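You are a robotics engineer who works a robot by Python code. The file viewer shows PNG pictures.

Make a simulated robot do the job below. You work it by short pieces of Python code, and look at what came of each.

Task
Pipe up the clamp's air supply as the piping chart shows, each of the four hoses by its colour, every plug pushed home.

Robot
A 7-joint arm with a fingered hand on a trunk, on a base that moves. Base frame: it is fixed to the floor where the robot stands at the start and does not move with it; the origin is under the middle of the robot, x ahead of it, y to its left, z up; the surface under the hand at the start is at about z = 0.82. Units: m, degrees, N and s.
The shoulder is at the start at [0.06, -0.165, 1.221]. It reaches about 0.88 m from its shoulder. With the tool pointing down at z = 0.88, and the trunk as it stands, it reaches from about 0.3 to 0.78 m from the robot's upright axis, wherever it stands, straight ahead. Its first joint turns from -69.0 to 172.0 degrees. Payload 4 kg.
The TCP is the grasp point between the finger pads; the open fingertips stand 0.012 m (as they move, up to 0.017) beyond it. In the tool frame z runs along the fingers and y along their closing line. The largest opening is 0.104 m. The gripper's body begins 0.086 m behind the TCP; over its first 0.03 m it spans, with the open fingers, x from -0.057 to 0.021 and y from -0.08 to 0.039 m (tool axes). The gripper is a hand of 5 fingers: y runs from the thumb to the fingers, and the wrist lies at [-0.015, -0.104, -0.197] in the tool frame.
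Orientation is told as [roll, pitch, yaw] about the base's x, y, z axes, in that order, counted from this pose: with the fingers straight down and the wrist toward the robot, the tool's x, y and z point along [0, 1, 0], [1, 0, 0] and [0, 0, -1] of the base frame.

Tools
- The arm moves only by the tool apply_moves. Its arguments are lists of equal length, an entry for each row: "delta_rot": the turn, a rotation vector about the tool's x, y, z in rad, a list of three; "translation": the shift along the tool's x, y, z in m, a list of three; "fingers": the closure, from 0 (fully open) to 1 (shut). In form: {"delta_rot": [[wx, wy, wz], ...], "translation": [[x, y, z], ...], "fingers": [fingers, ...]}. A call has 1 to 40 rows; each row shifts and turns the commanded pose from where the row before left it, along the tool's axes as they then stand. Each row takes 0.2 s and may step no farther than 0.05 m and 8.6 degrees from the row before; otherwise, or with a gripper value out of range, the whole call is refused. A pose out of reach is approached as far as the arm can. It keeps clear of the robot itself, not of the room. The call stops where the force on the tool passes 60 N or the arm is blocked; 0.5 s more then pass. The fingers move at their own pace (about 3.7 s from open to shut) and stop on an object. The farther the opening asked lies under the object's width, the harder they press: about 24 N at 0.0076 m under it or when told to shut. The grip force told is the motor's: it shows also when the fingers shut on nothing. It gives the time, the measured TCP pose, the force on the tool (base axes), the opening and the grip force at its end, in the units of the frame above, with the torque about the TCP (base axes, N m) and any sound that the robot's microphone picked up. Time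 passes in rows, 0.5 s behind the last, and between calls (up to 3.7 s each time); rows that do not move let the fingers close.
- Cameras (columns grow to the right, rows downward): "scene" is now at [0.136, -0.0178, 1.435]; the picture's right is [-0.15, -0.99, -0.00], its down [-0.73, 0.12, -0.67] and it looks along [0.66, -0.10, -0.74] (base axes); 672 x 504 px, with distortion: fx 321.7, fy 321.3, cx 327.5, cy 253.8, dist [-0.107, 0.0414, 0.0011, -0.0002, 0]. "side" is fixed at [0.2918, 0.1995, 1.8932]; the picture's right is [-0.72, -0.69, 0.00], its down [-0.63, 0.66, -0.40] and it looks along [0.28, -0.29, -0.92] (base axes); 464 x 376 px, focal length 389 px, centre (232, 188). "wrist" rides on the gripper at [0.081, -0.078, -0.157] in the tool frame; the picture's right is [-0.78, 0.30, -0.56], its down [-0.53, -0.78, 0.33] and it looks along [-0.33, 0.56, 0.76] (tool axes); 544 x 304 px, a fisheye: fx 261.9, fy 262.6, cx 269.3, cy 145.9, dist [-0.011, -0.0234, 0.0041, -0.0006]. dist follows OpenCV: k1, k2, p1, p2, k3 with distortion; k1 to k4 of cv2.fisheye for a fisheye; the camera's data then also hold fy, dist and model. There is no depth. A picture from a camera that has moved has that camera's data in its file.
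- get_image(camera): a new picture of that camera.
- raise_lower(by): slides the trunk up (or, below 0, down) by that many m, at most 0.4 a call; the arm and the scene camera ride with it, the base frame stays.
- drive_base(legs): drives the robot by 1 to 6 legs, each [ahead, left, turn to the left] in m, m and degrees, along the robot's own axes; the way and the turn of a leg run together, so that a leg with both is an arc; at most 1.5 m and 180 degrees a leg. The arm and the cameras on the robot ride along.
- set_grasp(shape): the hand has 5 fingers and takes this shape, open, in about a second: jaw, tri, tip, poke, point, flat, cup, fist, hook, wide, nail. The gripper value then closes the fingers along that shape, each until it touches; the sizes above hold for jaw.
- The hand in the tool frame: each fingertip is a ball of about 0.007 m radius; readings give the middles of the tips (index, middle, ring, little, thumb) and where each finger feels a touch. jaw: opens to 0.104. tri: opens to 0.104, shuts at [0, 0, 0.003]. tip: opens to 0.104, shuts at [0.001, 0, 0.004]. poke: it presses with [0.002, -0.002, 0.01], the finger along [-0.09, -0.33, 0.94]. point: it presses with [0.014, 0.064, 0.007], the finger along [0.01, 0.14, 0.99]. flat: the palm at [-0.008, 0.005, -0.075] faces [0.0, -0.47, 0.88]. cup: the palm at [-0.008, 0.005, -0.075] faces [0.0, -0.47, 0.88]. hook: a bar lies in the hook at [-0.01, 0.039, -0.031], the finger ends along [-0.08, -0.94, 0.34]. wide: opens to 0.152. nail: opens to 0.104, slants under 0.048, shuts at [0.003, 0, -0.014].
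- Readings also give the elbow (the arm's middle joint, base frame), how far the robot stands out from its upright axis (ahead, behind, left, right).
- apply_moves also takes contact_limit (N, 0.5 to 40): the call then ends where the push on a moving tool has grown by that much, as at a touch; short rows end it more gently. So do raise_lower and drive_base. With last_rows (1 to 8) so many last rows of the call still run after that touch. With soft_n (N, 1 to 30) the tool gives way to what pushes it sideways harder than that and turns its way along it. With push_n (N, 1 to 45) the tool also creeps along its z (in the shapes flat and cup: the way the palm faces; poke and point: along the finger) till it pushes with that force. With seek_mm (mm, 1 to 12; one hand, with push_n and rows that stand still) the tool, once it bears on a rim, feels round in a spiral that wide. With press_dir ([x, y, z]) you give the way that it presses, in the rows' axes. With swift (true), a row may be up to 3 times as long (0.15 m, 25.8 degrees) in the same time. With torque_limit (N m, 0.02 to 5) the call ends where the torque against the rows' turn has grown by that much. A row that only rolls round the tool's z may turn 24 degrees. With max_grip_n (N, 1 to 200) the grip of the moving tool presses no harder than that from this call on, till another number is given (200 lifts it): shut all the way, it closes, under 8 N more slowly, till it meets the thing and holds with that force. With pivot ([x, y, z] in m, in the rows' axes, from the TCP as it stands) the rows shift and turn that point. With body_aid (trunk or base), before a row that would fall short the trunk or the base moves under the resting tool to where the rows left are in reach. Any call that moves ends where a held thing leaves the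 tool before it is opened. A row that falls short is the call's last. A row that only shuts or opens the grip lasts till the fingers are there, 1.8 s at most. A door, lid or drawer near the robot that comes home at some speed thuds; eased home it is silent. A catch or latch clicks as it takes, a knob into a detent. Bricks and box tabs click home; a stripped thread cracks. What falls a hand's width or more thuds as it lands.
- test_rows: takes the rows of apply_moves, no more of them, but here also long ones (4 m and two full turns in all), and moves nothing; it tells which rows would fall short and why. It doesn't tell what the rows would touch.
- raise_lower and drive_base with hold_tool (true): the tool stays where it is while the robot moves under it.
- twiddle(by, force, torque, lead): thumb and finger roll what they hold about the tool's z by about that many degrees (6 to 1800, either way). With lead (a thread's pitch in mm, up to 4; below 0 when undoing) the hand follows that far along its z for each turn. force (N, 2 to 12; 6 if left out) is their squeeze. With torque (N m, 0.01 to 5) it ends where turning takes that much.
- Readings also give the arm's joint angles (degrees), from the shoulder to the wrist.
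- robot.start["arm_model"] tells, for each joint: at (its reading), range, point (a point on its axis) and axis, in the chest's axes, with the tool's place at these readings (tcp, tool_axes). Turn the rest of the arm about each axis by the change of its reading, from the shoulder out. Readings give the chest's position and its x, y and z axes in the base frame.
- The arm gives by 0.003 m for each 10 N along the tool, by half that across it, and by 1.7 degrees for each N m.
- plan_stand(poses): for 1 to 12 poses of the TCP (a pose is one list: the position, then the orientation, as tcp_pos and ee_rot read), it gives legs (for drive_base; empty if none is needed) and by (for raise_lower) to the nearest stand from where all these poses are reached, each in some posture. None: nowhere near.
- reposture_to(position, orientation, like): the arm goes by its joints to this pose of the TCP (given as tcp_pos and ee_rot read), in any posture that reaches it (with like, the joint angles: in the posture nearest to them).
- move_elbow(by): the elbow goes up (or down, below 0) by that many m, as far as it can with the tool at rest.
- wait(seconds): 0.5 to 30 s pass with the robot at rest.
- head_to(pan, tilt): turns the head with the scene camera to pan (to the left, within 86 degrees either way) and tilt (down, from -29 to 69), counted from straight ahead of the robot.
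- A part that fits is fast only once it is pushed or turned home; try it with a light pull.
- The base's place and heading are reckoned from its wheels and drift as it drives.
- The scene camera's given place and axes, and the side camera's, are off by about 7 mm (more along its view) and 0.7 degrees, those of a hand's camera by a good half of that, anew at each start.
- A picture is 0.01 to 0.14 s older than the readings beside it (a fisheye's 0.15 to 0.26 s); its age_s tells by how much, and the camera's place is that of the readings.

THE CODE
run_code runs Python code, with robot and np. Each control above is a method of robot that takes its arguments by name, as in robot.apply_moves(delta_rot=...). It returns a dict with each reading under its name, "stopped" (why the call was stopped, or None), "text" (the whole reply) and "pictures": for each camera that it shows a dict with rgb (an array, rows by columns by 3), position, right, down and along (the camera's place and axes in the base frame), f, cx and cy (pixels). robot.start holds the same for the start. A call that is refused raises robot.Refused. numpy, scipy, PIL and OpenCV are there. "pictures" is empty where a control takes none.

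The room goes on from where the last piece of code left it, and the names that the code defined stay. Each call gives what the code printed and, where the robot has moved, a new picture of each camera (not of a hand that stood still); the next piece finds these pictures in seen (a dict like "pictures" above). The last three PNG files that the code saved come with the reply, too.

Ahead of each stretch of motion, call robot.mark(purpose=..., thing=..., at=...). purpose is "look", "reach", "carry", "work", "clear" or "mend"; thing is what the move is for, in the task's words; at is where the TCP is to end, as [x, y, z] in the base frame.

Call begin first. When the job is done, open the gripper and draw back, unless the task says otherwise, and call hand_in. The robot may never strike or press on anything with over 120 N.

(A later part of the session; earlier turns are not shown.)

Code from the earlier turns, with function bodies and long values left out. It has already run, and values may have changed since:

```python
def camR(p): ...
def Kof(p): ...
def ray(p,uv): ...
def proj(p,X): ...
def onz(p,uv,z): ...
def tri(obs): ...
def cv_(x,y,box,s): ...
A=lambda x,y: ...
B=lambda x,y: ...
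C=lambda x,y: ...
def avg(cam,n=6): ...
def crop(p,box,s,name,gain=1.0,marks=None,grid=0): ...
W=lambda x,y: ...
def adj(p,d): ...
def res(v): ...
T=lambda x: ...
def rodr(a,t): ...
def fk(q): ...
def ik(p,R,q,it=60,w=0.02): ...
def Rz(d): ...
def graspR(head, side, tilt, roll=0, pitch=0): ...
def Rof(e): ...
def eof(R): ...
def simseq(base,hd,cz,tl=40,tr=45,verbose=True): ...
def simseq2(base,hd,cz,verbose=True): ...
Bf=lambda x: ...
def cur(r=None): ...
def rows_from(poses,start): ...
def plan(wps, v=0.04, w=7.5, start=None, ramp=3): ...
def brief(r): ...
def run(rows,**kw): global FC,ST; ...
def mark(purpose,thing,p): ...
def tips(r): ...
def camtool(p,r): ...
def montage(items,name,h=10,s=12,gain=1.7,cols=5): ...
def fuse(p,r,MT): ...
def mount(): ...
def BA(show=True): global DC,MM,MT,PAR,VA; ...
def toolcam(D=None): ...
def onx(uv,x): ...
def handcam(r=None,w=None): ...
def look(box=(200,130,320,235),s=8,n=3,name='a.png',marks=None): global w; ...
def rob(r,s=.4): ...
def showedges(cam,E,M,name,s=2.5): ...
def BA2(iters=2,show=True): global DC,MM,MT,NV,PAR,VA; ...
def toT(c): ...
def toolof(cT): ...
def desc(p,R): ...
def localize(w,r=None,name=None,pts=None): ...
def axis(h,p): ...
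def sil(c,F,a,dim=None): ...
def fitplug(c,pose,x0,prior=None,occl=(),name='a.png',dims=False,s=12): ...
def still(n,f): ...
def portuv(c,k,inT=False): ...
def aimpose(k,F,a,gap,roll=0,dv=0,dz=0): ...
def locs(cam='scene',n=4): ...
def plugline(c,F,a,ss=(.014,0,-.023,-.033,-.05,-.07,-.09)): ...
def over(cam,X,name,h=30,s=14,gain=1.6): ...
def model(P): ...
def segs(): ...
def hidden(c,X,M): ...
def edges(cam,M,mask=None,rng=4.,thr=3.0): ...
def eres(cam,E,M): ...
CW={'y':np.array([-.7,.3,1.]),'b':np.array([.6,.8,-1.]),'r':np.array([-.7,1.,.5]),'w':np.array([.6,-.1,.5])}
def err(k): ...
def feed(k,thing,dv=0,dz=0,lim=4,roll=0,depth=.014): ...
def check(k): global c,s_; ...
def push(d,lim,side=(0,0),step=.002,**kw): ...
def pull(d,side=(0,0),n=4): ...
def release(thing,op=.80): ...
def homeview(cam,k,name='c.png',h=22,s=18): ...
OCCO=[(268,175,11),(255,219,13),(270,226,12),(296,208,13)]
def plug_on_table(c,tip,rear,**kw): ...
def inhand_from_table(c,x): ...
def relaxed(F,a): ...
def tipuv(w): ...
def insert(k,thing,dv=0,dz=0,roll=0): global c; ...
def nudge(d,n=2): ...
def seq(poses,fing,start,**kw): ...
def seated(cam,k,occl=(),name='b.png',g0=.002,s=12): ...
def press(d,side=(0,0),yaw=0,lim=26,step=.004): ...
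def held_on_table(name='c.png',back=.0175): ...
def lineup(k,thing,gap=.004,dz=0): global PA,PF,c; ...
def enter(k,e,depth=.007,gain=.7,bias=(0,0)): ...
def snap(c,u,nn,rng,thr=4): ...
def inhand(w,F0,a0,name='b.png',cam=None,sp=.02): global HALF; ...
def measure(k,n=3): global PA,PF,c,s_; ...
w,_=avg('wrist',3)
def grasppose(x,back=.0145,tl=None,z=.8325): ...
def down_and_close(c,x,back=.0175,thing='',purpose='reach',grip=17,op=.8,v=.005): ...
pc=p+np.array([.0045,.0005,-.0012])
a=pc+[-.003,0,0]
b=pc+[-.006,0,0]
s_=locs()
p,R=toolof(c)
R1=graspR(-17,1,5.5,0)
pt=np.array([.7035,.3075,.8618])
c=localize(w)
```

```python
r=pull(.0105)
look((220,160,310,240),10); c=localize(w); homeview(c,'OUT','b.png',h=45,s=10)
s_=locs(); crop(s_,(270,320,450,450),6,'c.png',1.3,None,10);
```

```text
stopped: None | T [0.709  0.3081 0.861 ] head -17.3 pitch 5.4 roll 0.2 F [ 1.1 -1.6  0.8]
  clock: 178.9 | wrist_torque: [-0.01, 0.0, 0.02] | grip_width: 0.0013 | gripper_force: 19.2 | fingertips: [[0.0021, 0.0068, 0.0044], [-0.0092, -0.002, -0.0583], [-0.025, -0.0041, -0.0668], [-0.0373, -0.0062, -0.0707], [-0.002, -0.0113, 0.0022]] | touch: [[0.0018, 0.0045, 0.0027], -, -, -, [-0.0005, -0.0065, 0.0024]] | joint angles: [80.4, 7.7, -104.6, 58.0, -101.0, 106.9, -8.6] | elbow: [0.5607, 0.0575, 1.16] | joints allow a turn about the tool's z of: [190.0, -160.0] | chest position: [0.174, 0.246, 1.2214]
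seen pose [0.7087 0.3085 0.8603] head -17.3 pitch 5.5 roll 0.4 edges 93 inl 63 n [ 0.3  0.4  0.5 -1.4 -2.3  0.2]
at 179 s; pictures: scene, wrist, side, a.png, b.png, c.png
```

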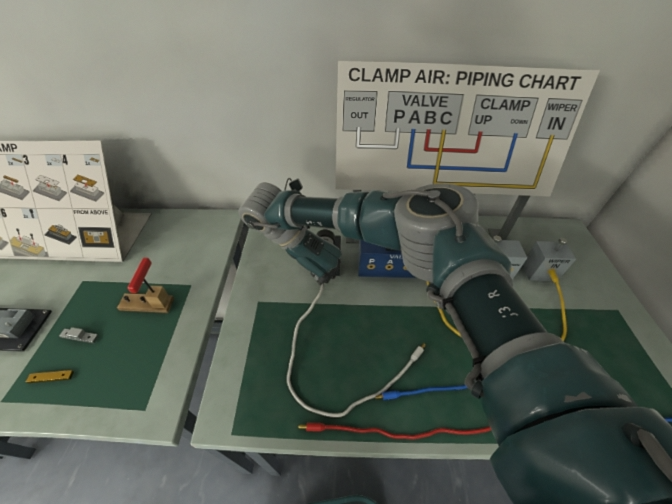

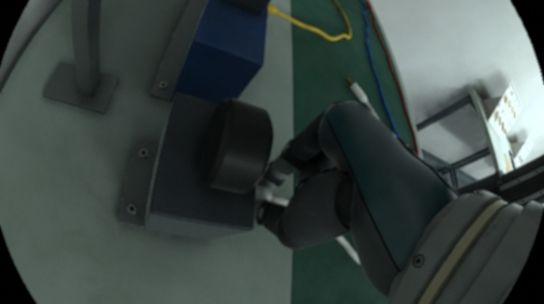

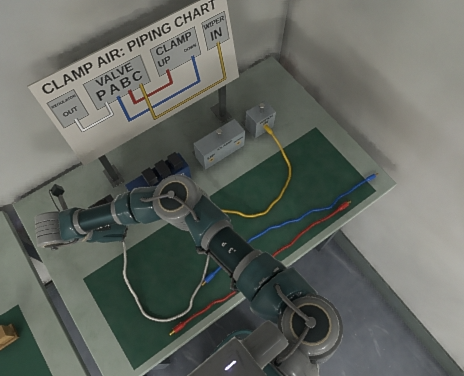

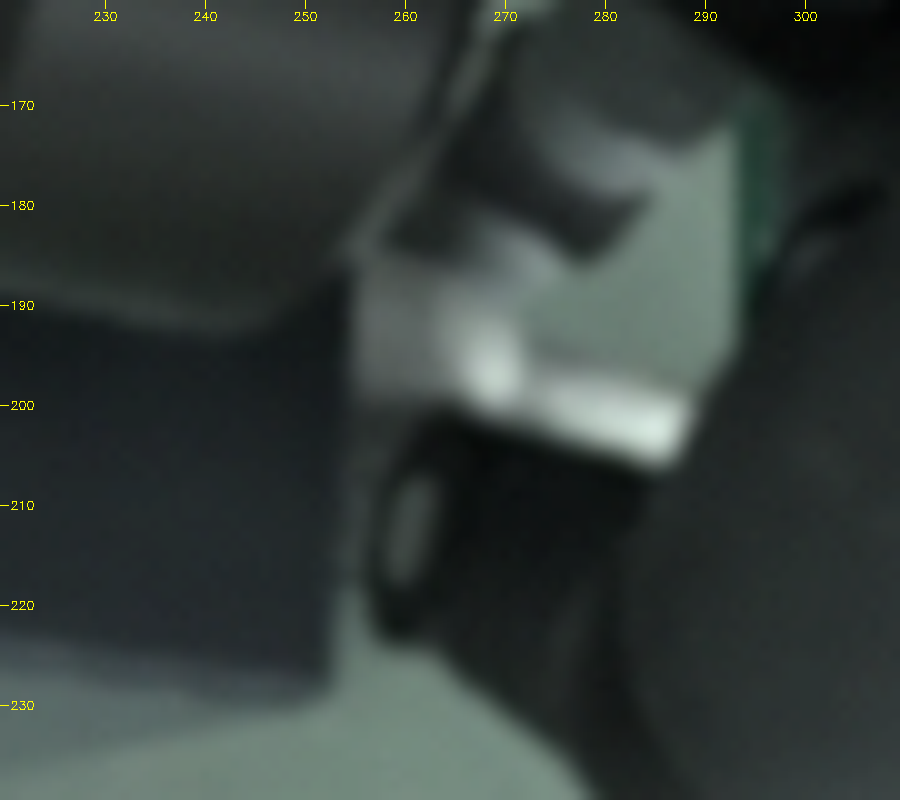

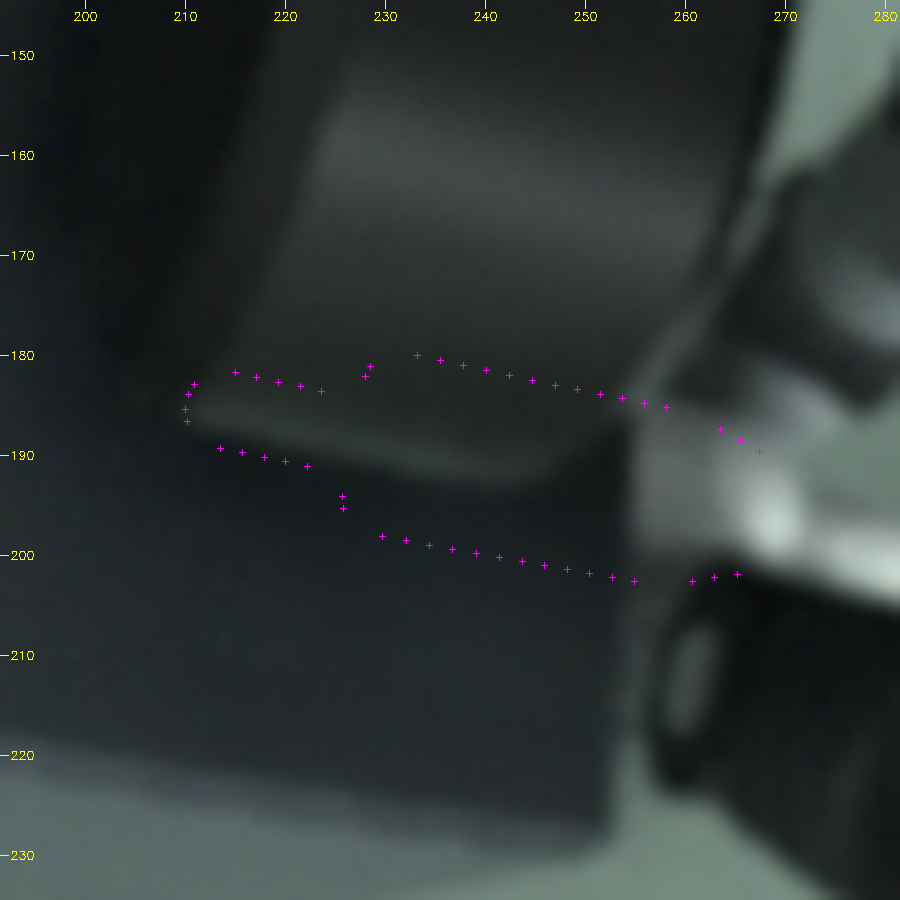

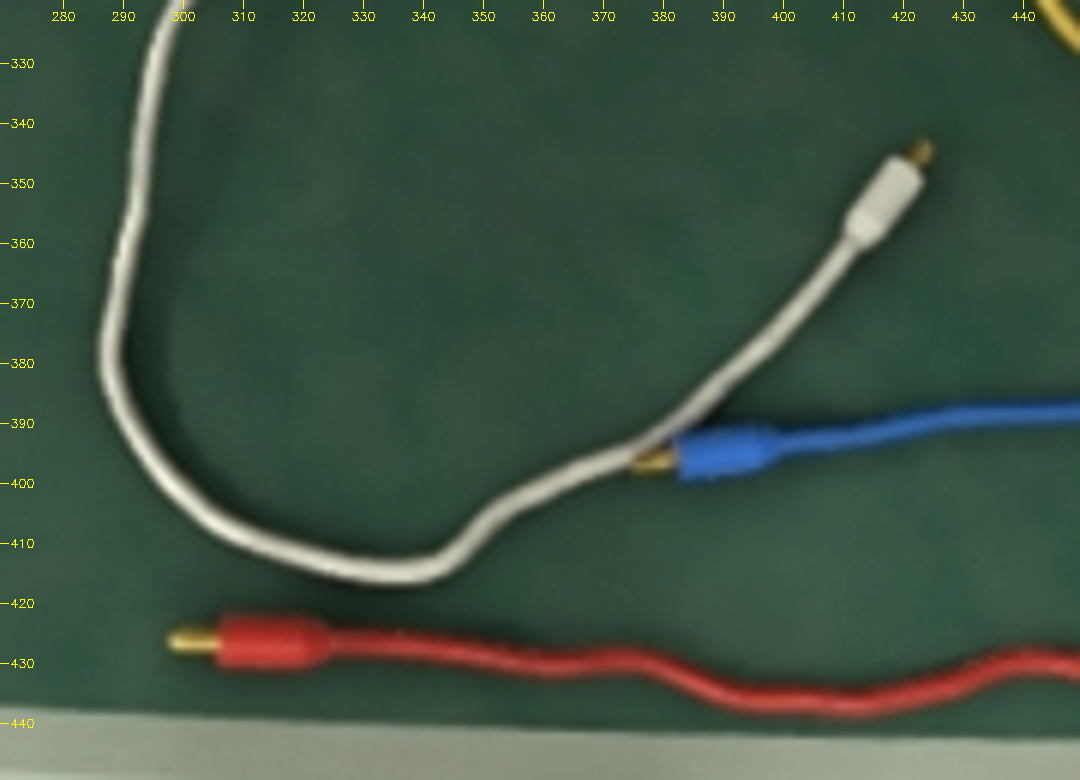

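```python
r=pull(.003,n=2)
look((220,160,310,240),10,n=2); c=localize(w); homeview(c,'OUT','b.png',h=45,s=10)
CW['w']=np.array([-.6,.1,-.5]); x=plug_on_table(s_,(424,343),(412,360),name='c.png')
```

```text
stopped: None | T [0.7069 0.3077 0.8619] head -17.3 pitch 5.4 roll 0.5 F [ 6.8 -0.7 -0.3]
  clock: 179.8 | wrist_torque: [-0.01, 0.0, -0.04] | grip_width: 0.0 | gripper_force: 23.9 | fingertips: [[0.0022, 0.0052, 0.0052], [-0.0092, -0.002, -0.0583], [-0.025, -0.0041, -0.0668], [-0.0373, -0.0062, -0.0707], [-0.0014, -0.0119, 0.0031]] | touch: [[0.0015, 0.0019, 0.0024], -, -, -, [0.0002, -0.0078, 0.002]] | joint angles: [80.5, 8.1, -104.5, 59.1, -101.0, 107.0, -7.9] | elbow: [0.5655, 0.0573, 1.1599] | joints allow a turn about the tool's z of: [180.0, -160.0] | chest position: [0.1744, 0.2464, 1.2218]
seen pose [0.7071 0.3077 0.8614] head -17.3 pitch 5.5 roll 0.4 edges 102 inl 71 n [ 0.3 -0.4  0.7  0.1 -1.6  0.9]
plug front u,v,head [  0.5492   0.1084 -38.0823]
at 180 s; pictures: scene, wrist, side, a.png, b.png, c.png
```

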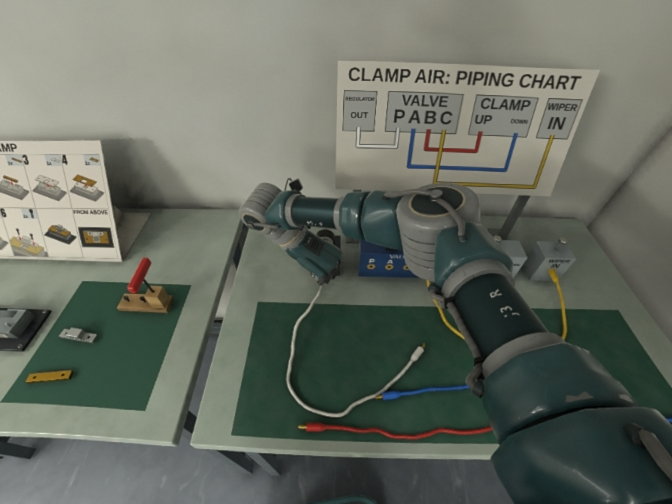

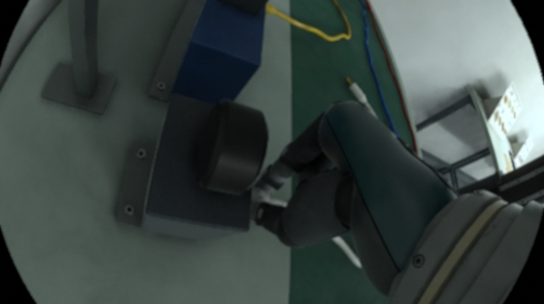

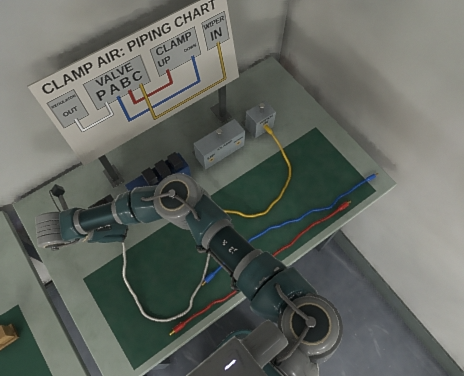

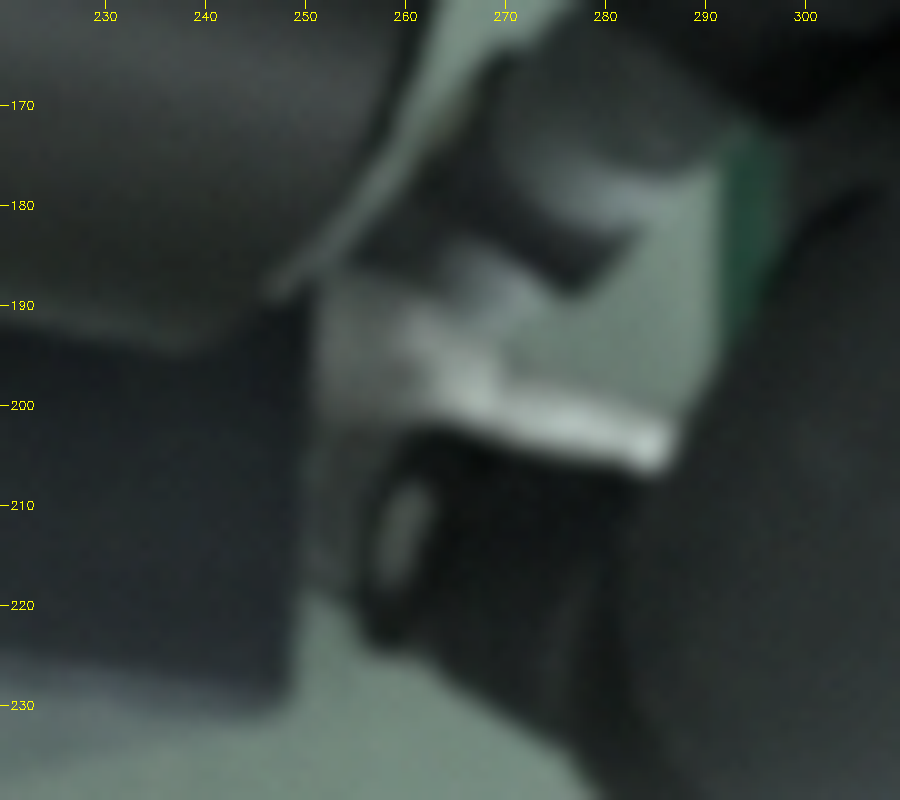

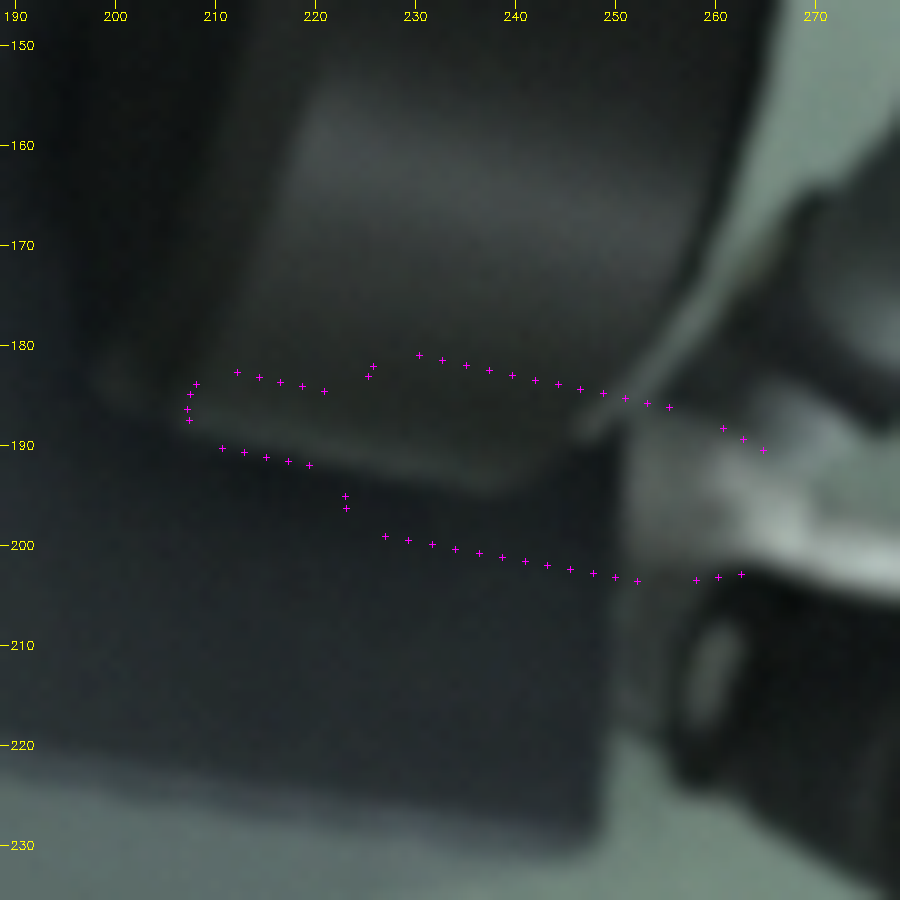

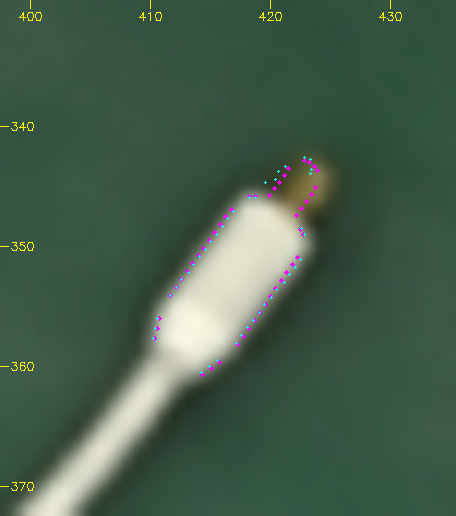

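```python
TL=4; RL=-1
def leave_to(x,thing_old,thing_new,back=.0175,hz=.022,via=None):
    global c
    p,R=toolof(c); pg,Rg=grasppose(x,back)
    wps=[(p+[-.006,0,.022],R,.8)]+(via or [])+[(pg+[0,0,hz+.02],Rg,.8),(pg+[0,0,hz],Rg,.8)]
    rows,poses=plan(wps,v=.03,w=7,start=(p,R),ramp=3); rows['fingers']=[.8]*len(poses)
    t=robot.test_rows(**rows)['text']; print(len(poses),t.split('\n')[0])
    if not t.startswith('every row'): print(t); return False
    release(thing_old); mark('reach',thing_new,pg); run(rows)
    look((170,130,330,260),6); c=localize(w); return True
leave_to(x,'white hose plug in regulator OUT','white hose, second plug')
s_=locs(); homeview(s_,'OUT','c.png');
```

```text
13 every row is in reach
stopped: None | T [0.7084 0.308  0.861 ] head -17.3 pitch 5.3 roll 0.5 F [0.6 0.7 0.5]
  clock: 182.4 | mean force: [0.13, 0.0, -0.58] | wrist_torque: [-0.01, 0.02, 0.02] | grip_width: 0.0194 | gripper_force: 0.1 | fingertips: [[-0.0009, 0.0181, 0.0038], [-0.0087, -0.0042, -0.0474], [-0.0249, -0.007, -0.0566], [-0.0372, -0.0085, -0.062], [0.0, -0.0187, 0.0039]] | joint angles: [80.5, 7.9, -104.6, 58.3, -101.0, 106.8, -8.5] | elbow: [0.5636, 0.0587, 1.1602] | joints allow a turn about the tool's z of: [190.0, -160.0] | chest position: [0.1738, 0.2471, 1.2214]
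stopped: None | T [0.5334 0.1186 0.856 ] head -37.5 pitch 3.9 roll -1.6 F [-0.4  0.  -1. ]
  clock: 185.5 | wrist_torque: [0.01, -0.02, 0.02] | grip_width: 0.019 | gripper_force: 0.1 | fingertips: [[-0.0009, 0.0181, 0.0038], [-0.0096, -0.004, -0.0472], [-0.0249, -0.007, -0.0566], [-0.0372, -0.0085, -0.062], [0.0, -0.0187, 0.0039]] | joint angles: [87.4, 44.0, -118.2, 109.2, -89.2, 99.0, 26.1] | elbow: [0.4866, -0.1343, 1.2019] | joints allow a turn about the tool's z of: [160.0, -110.0] | chest position: [0.1721, 0.2448, 1.224]
seen pose [0.5323 0.1181 0.8567] head -37.5 pitch 3.9 roll -1.7 edges 61 inl 60 n [ 0.1 -0.1 -0.1  0.7  1.  -0. ]
at 186 s; pictures: scene, wrist, side, a.png, c.png
```

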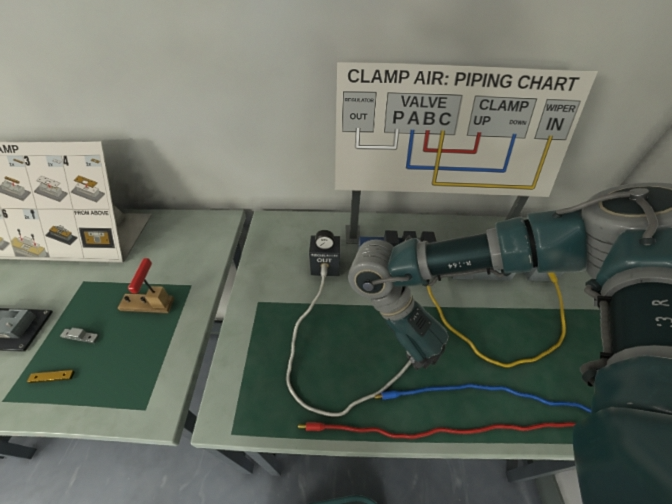

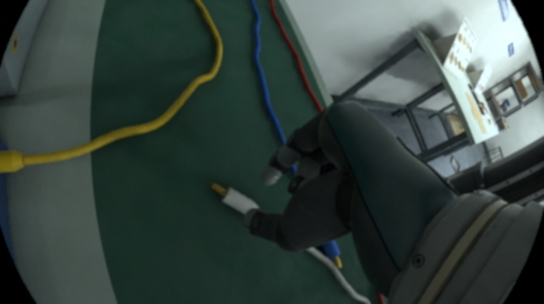

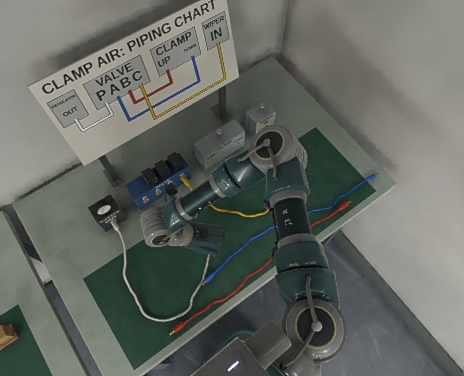

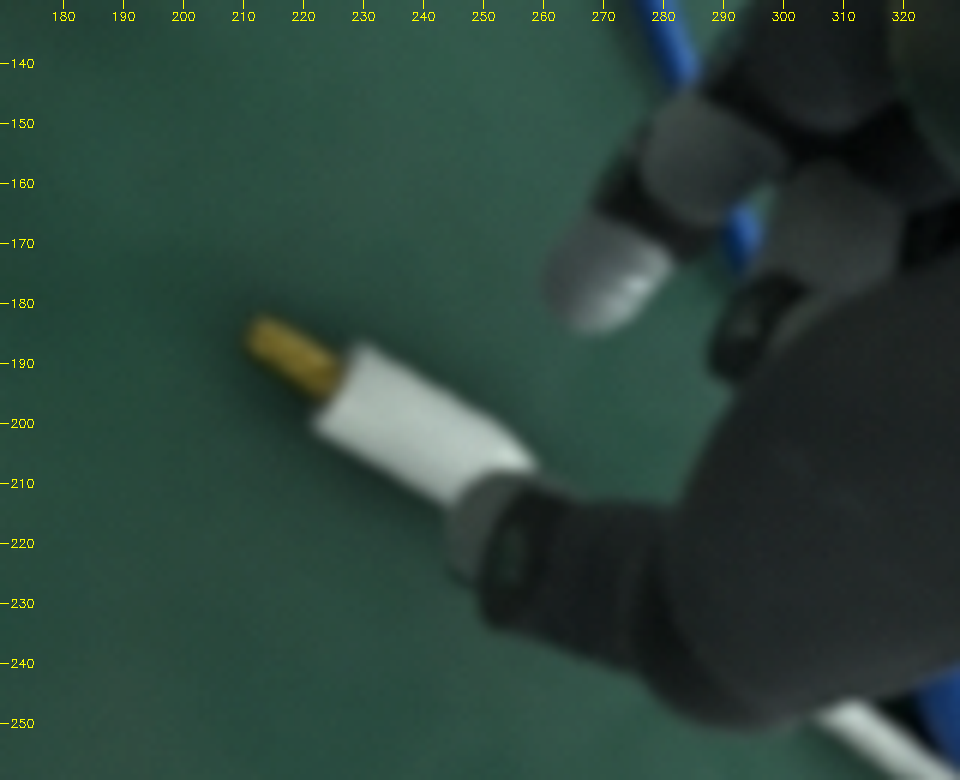

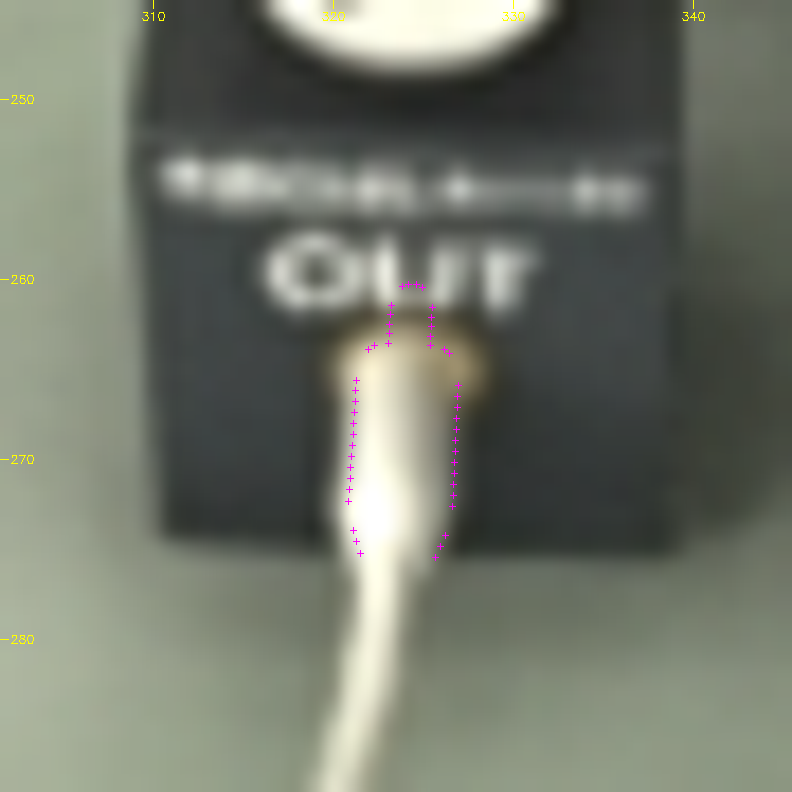

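```python
def down_and_close(c,x,back=.0175,thing='',purpose='reach',grip=16,op=.8,v=.005):
    pg,Rg=grasppose(x,back); st=toolof(c); mark(purpose,thing,pg)
    wps=[]
    if st[0][2]>.848: wps.append((pg+[0,0,.012],Rg,op))
    wps+=[(pg+[0,0,.0012],Rg,op)]
    rows,_=plan(wps,v=v,w=3,start=st,ramp=1)
    dn=(Rg.T@[0,0,-.0012]).tolist()
    for i in range(4): rows['translation'].append(dn); rows['delta_rot'].append([0,0,0]); rows['fingers'].append(op)
    r=run(rows,contact_limit=5)
    if r['tcp_pos'][2]<.8352:
        k=np.clip((6-r['contact_force'][2])/2.,0,2.6)/1.2
        run(dict(delta_rot=[[0,0,0]]*2,translation=[[k*v for v in dn],[0,0,0]],fingers=[op,1.]),max_grip_n=grip); return True
    print('STOPPED HIGH, not closing'); return False
x=plug_on_table(c,(210.5,184),(256,209),occl=OCCO,name='b.png')
if down_and_close(c,x,.0175,'white hose, second plug'):
    look((190,140,320,250),7,n=2); c=localize(w); PF0,PA0=held_on_table()
```

```text
plug front u,v,head [  0.5503   0.1079 -38.9532]
stopped: stopped in row 9: the force on the tool changed by as much as was asked; the commanded pose now lies on the row's line, as far along as the tool got | T [0.5387 0.1184 0.8325] head -39.2 pitch 4.0 roll -0.5 F [ 0.5 -0.   0.4]
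  clock: 187.8 | wrist_torque: [0.01, 0.04, 0.01] | grip_width: 0.0218 | gripper_force: 0.1 | fingertips: [[-0.0009, 0.0181, 0.0038], [-0.0096, -0.004, -0.0472], [-0.0249, -0.007, -0.0566], [-0.0372, -0.0085, -0.062], [-0.0004, -0.0182, 0.0017]] | joint angles: [85.8, 43.0, -119.7, 106.6, -90.1, 95.6, 26.4] | elbow: [0.4888, -0.131, 1.1933] | joints allow a turn about the tool's z of: [160.0, -110.0] | chest position: [0.172, 0.2451, 1.2209] | stopped in row 9: the force on the tool changed by as much as was asked; the commanded pose now lies on the row's line, as far along as the tool got
stopped: None | T [0.5378 0.1195 0.8326] head -39.3 pitch 4.4 roll -0.3 F [1.5 0.1 6.9]
  clock: 189.5 | wrist_torque: [0.03, -0.08, -0.02] | grip_width: 0.0045 | gripper_force: 15.9 | fingertips: [[0.0017, 0.0086, 0.004], [-0.0084, -0.004, -0.0528], [-0.0248, -0.0069, -0.0603], [-0.0364, -0.0065, -0.0662], [-0.0022, -0.0122, 0.0031]] | touch: [[0.0007, 0.0046, 0.0053], -, -, -, [0.0002, -0.0094, 0.0063]] | joint angles: [85.7, 42.9, -119.6, 106.5, -90.4, 95.4, 26.5] | elbow: [0.4888, -0.131, 1.1933] | joints allow a turn about the tool's z of: [160.0, -110.0] | chest position: [0.1712, 0.245, 1.2209]
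seen pose [0.5376 0.1186 0.8321] head -39.2 pitch 4.4 roll -0.3 edges 35 inl 35 n [-0.2  0.2  0.5 -0.3 -0.8 -0.5]
plug front u,v,head [  0.5479   0.1102 -41.9606]
in hand: front [ 0.0128 -0.0001  0.0061] axis [0.9959 0.0477 0.0766] at x=0 [ 0.     -0.0007  0.0051]
at 190 s; pictures: scene, wrist, side, b.png, a.png, c.png
```

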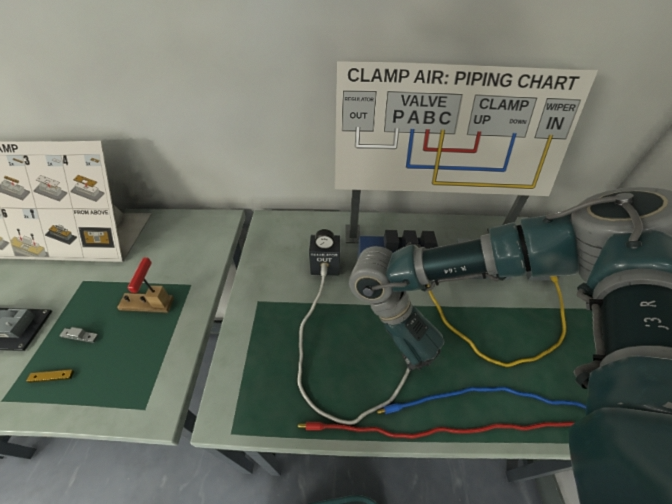

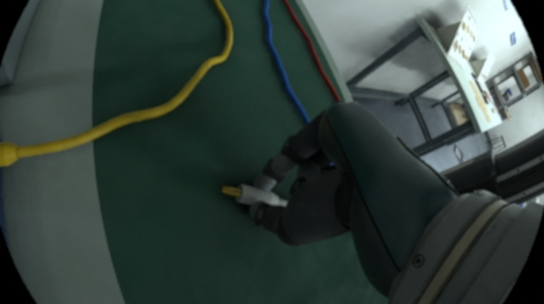

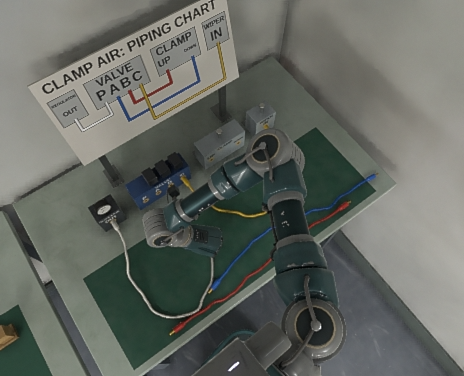

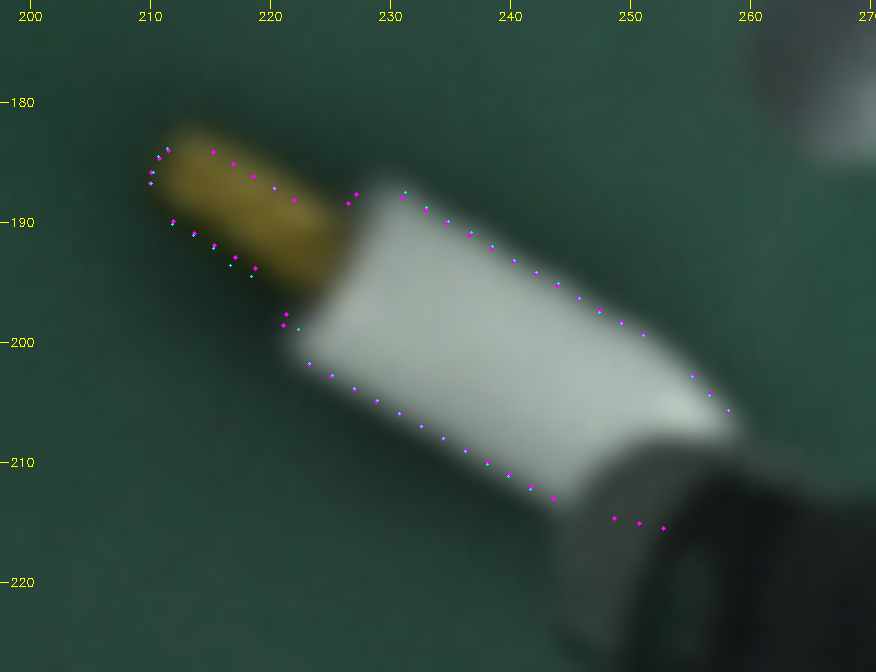

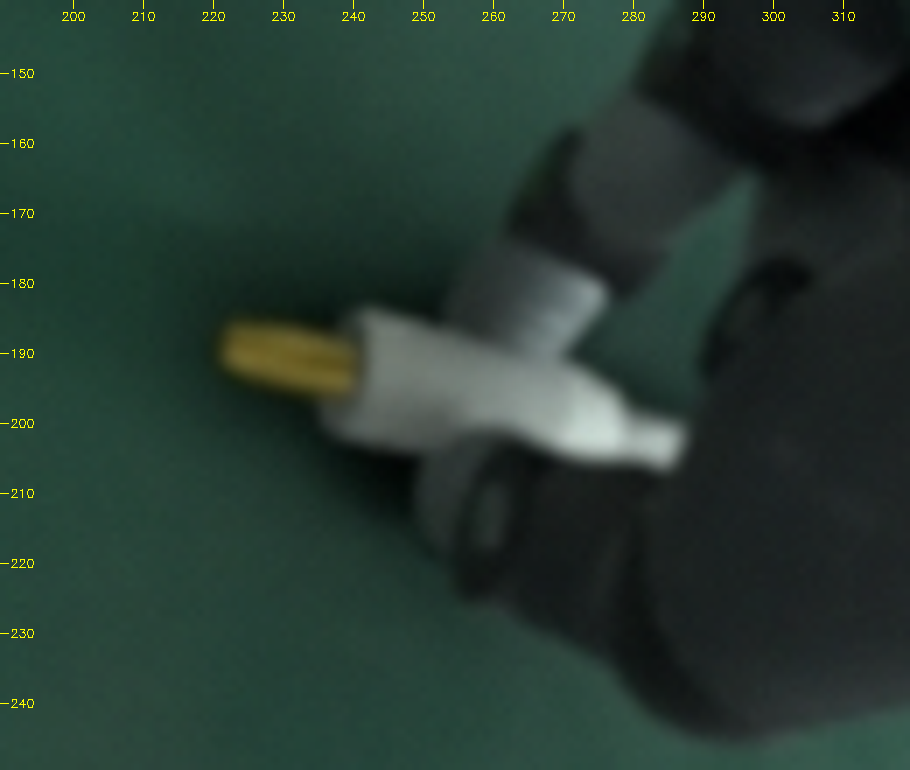

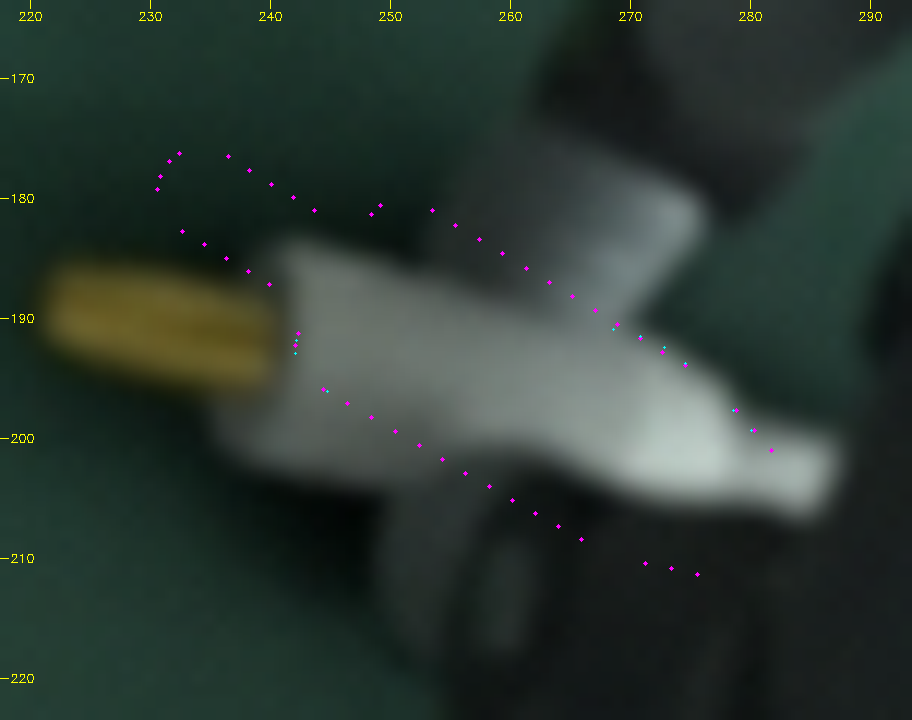

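```python
p,R=toolof(c); mark('carry','white hose plug to valve P',T(MM['P'])+[-.046,-.002,.005])
PA0=R.T@axis(-39.2,0); G=np.array([0,-.002,.0047]); PF0=G+.0175*PA0
nudge([(.0003,0,.003),(.001,.0005,.0065)])
look((190,140,320,250),7,n=2); c=localize(w); PF,PA=inhand(w,PF0,PA0)
```

```text
stopped: None | T [0.5368 0.1191 0.8369] head -39.0 pitch 4.2 roll -0.6 F [ 0.3 -0.   0.1]
  clock: 190.3 | wrist_torque: [0.02, -0.04, 0.01] | grip_width: 0.003 | gripper_force: 16.0 | fingertips: [[0.0023, 0.0097, 0.0059], [-0.0078, -0.0028, -0.0578], [-0.0247, -0.0052, -0.0654], [-0.0368, -0.0058, -0.0705], [0.0006, -0.0109, 0.0038]] | touch: [[0.0017, 0.0046, 0.0049], -, -, -, [0.0012, -0.0069, 0.0046]] | joint angles: [86.2, 43.1, -119.4, 106.8, -89.9, 96.0, 26.4] | elbow: [0.4902, -0.1333, 1.1932] | joints allow a turn about the tool's z of: [160.0, -110.0] | chest position: [0.1717, 0.2447, 1.2208]
seen pose [0.5371 0.119  0.8364] head -39.1 pitch 4.2 roll -0.6 edges 36 inl 35 n [-0.1  0.2  0.5 -0.6 -0.4  0.1]
shift mm [ 0.05 -0.7   0.1 ] pitch/yaw deg [ 0.1 -3.1] front [ 0.0175 -0.0037  0.0061] axis [ 0.9957 -0.0541  0.075 ] tip [ 0.0314 -0.0044  0.0072]
at 191 s; pictures: scene, wrist, side, a.png, b.png
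```

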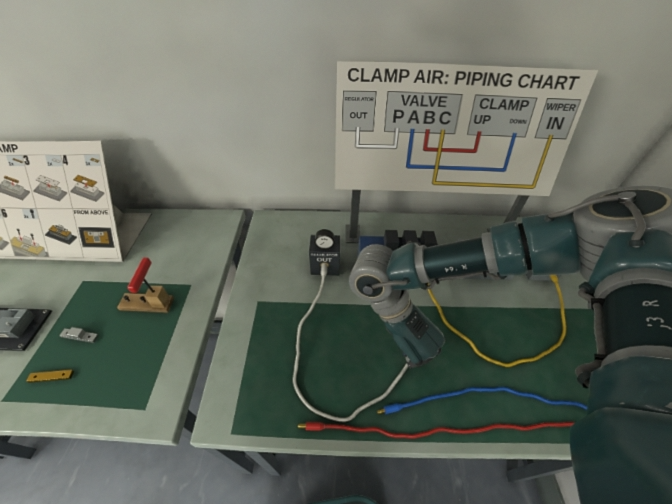

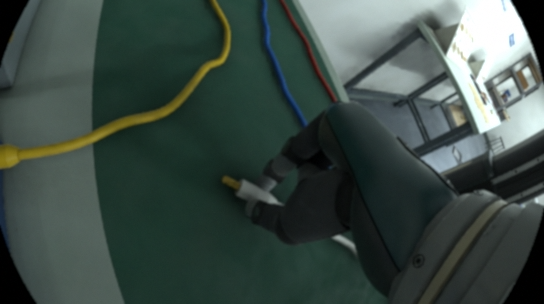

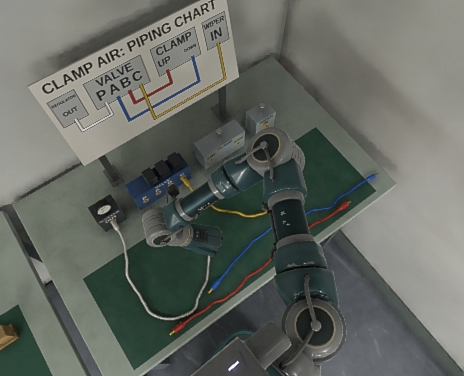

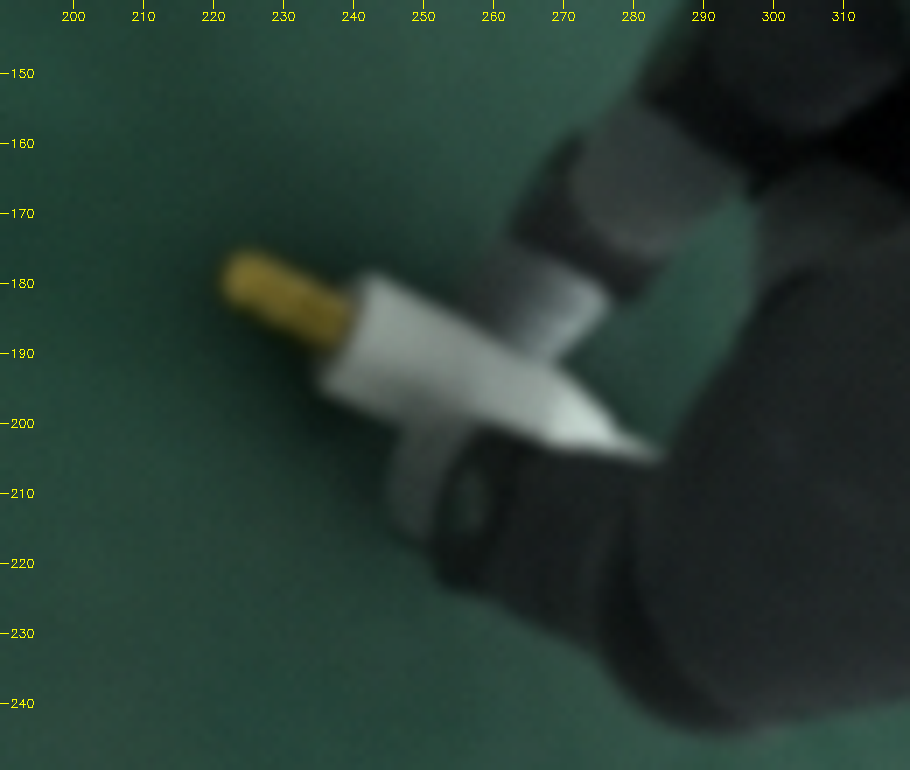

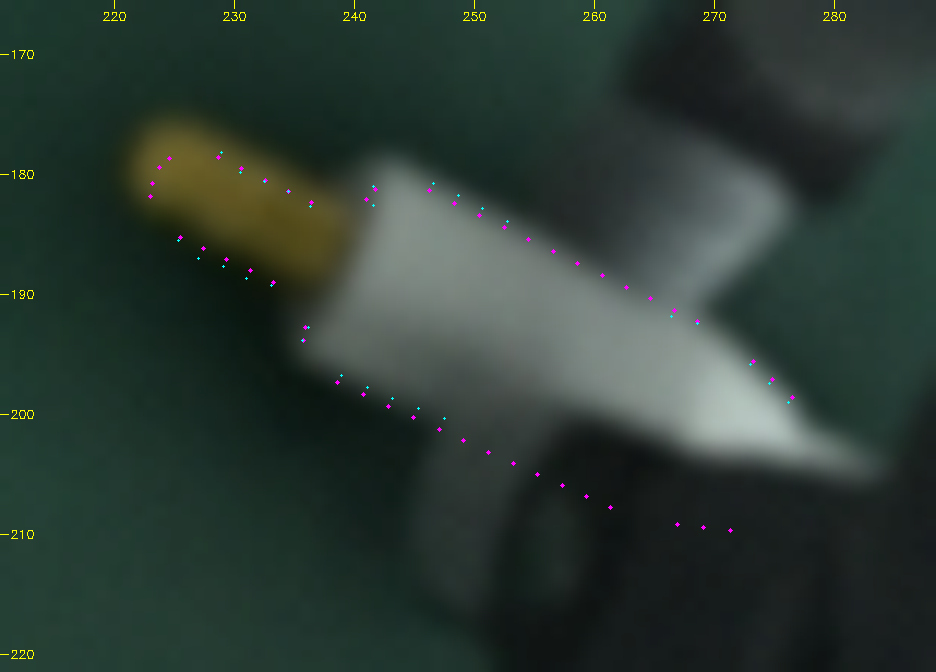

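```python
def carry(k,thing,via=None,v=.02,wv=6,gap=.015,lift=.02):
    p1,Rg=aimpose(k,PF,PA,gap); st=toolof(c)
    wps=[(st[0]+[0,0,lift]+.1*(p1-st[0])*[1,1,0]*(via is None),st[1],1.)]+(via or [])+[(p1+[-.022,0,.003],Rg,1.),(p1,Rg,1.)]
    rows,poses=plan(wps,v=v,w=wv,start=st,ramp=3)
    t=robot.test_rows(**{k_:v_[:40] for k_,v_ in rows.items()})['text']; print(len(poses),t.split('\n')[0],p1)
    if not t.startswith('every row'): print(t); return False
    mark('carry',thing,p1); run(rows); return True
PF=PF+[.001,0,0]; PF0,PA0=PF.copy(),PA.copy()
if carry('P','white hose plug to valve P'):
    CW['w']=np.array([-2.2,2.9,-.9]); e=measure('P',n=2)
```

```text
12 every row is in reach [0.6885 0.2    0.8638]
stopped: None | T [0.688  0.2011 0.8625] head -3.2 pitch 4.5 roll -0.1 F [ 0.8 -1.1 -0.3]
  clock: 193.5 | wrist_torque: [-0.02, 0.01, 0.02] | grip_width: 0.003 | gripper_force: 15.7 | fingertips: [[0.0023, 0.0097, 0.0059], [-0.0078, -0.0028, -0.0578], [-0.0247, -0.0052, -0.0654], [-0.0368, -0.0058, -0.0705], [0.0024, -0.012, 0.0029]] | touch: [[0.0024, 0.0049, 0.0051], -, -, -, [0.0017, -0.007, 0.0045]] | joint angles: [89.9, 25.7, -118.3, 85.2, -101.5, 96.7, -12.9] | elbow: [0.5442, -0.048, 1.2118] | joints allow a turn about the tool's z of: [200.0, -140.0] | chest position: [0.1724, 0.2459, 1.2207]
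seen pose [0.6885 0.202  0.8635] head -3.3 pitch 4.5 roll -0.2 edges 174 inl 143 n [-0.1 -0.3 -0.7  0.6  1.2  1.6]
shift mm [ 0.82 -0.34  0.09] pitch/yaw deg [-0.1  5.1] front [ 0.0193 -0.0023  0.0063] axis [0.9965 0.0346 0.0762] tip [ 0.0333 -0.0018  0.0074]
tip-port mm [-14.24  -0.71  -0.29] plug head -5.3 pitch 0.1
at 194 s; pictures: scene, wrist, side, a.png, b.png, c.png
```

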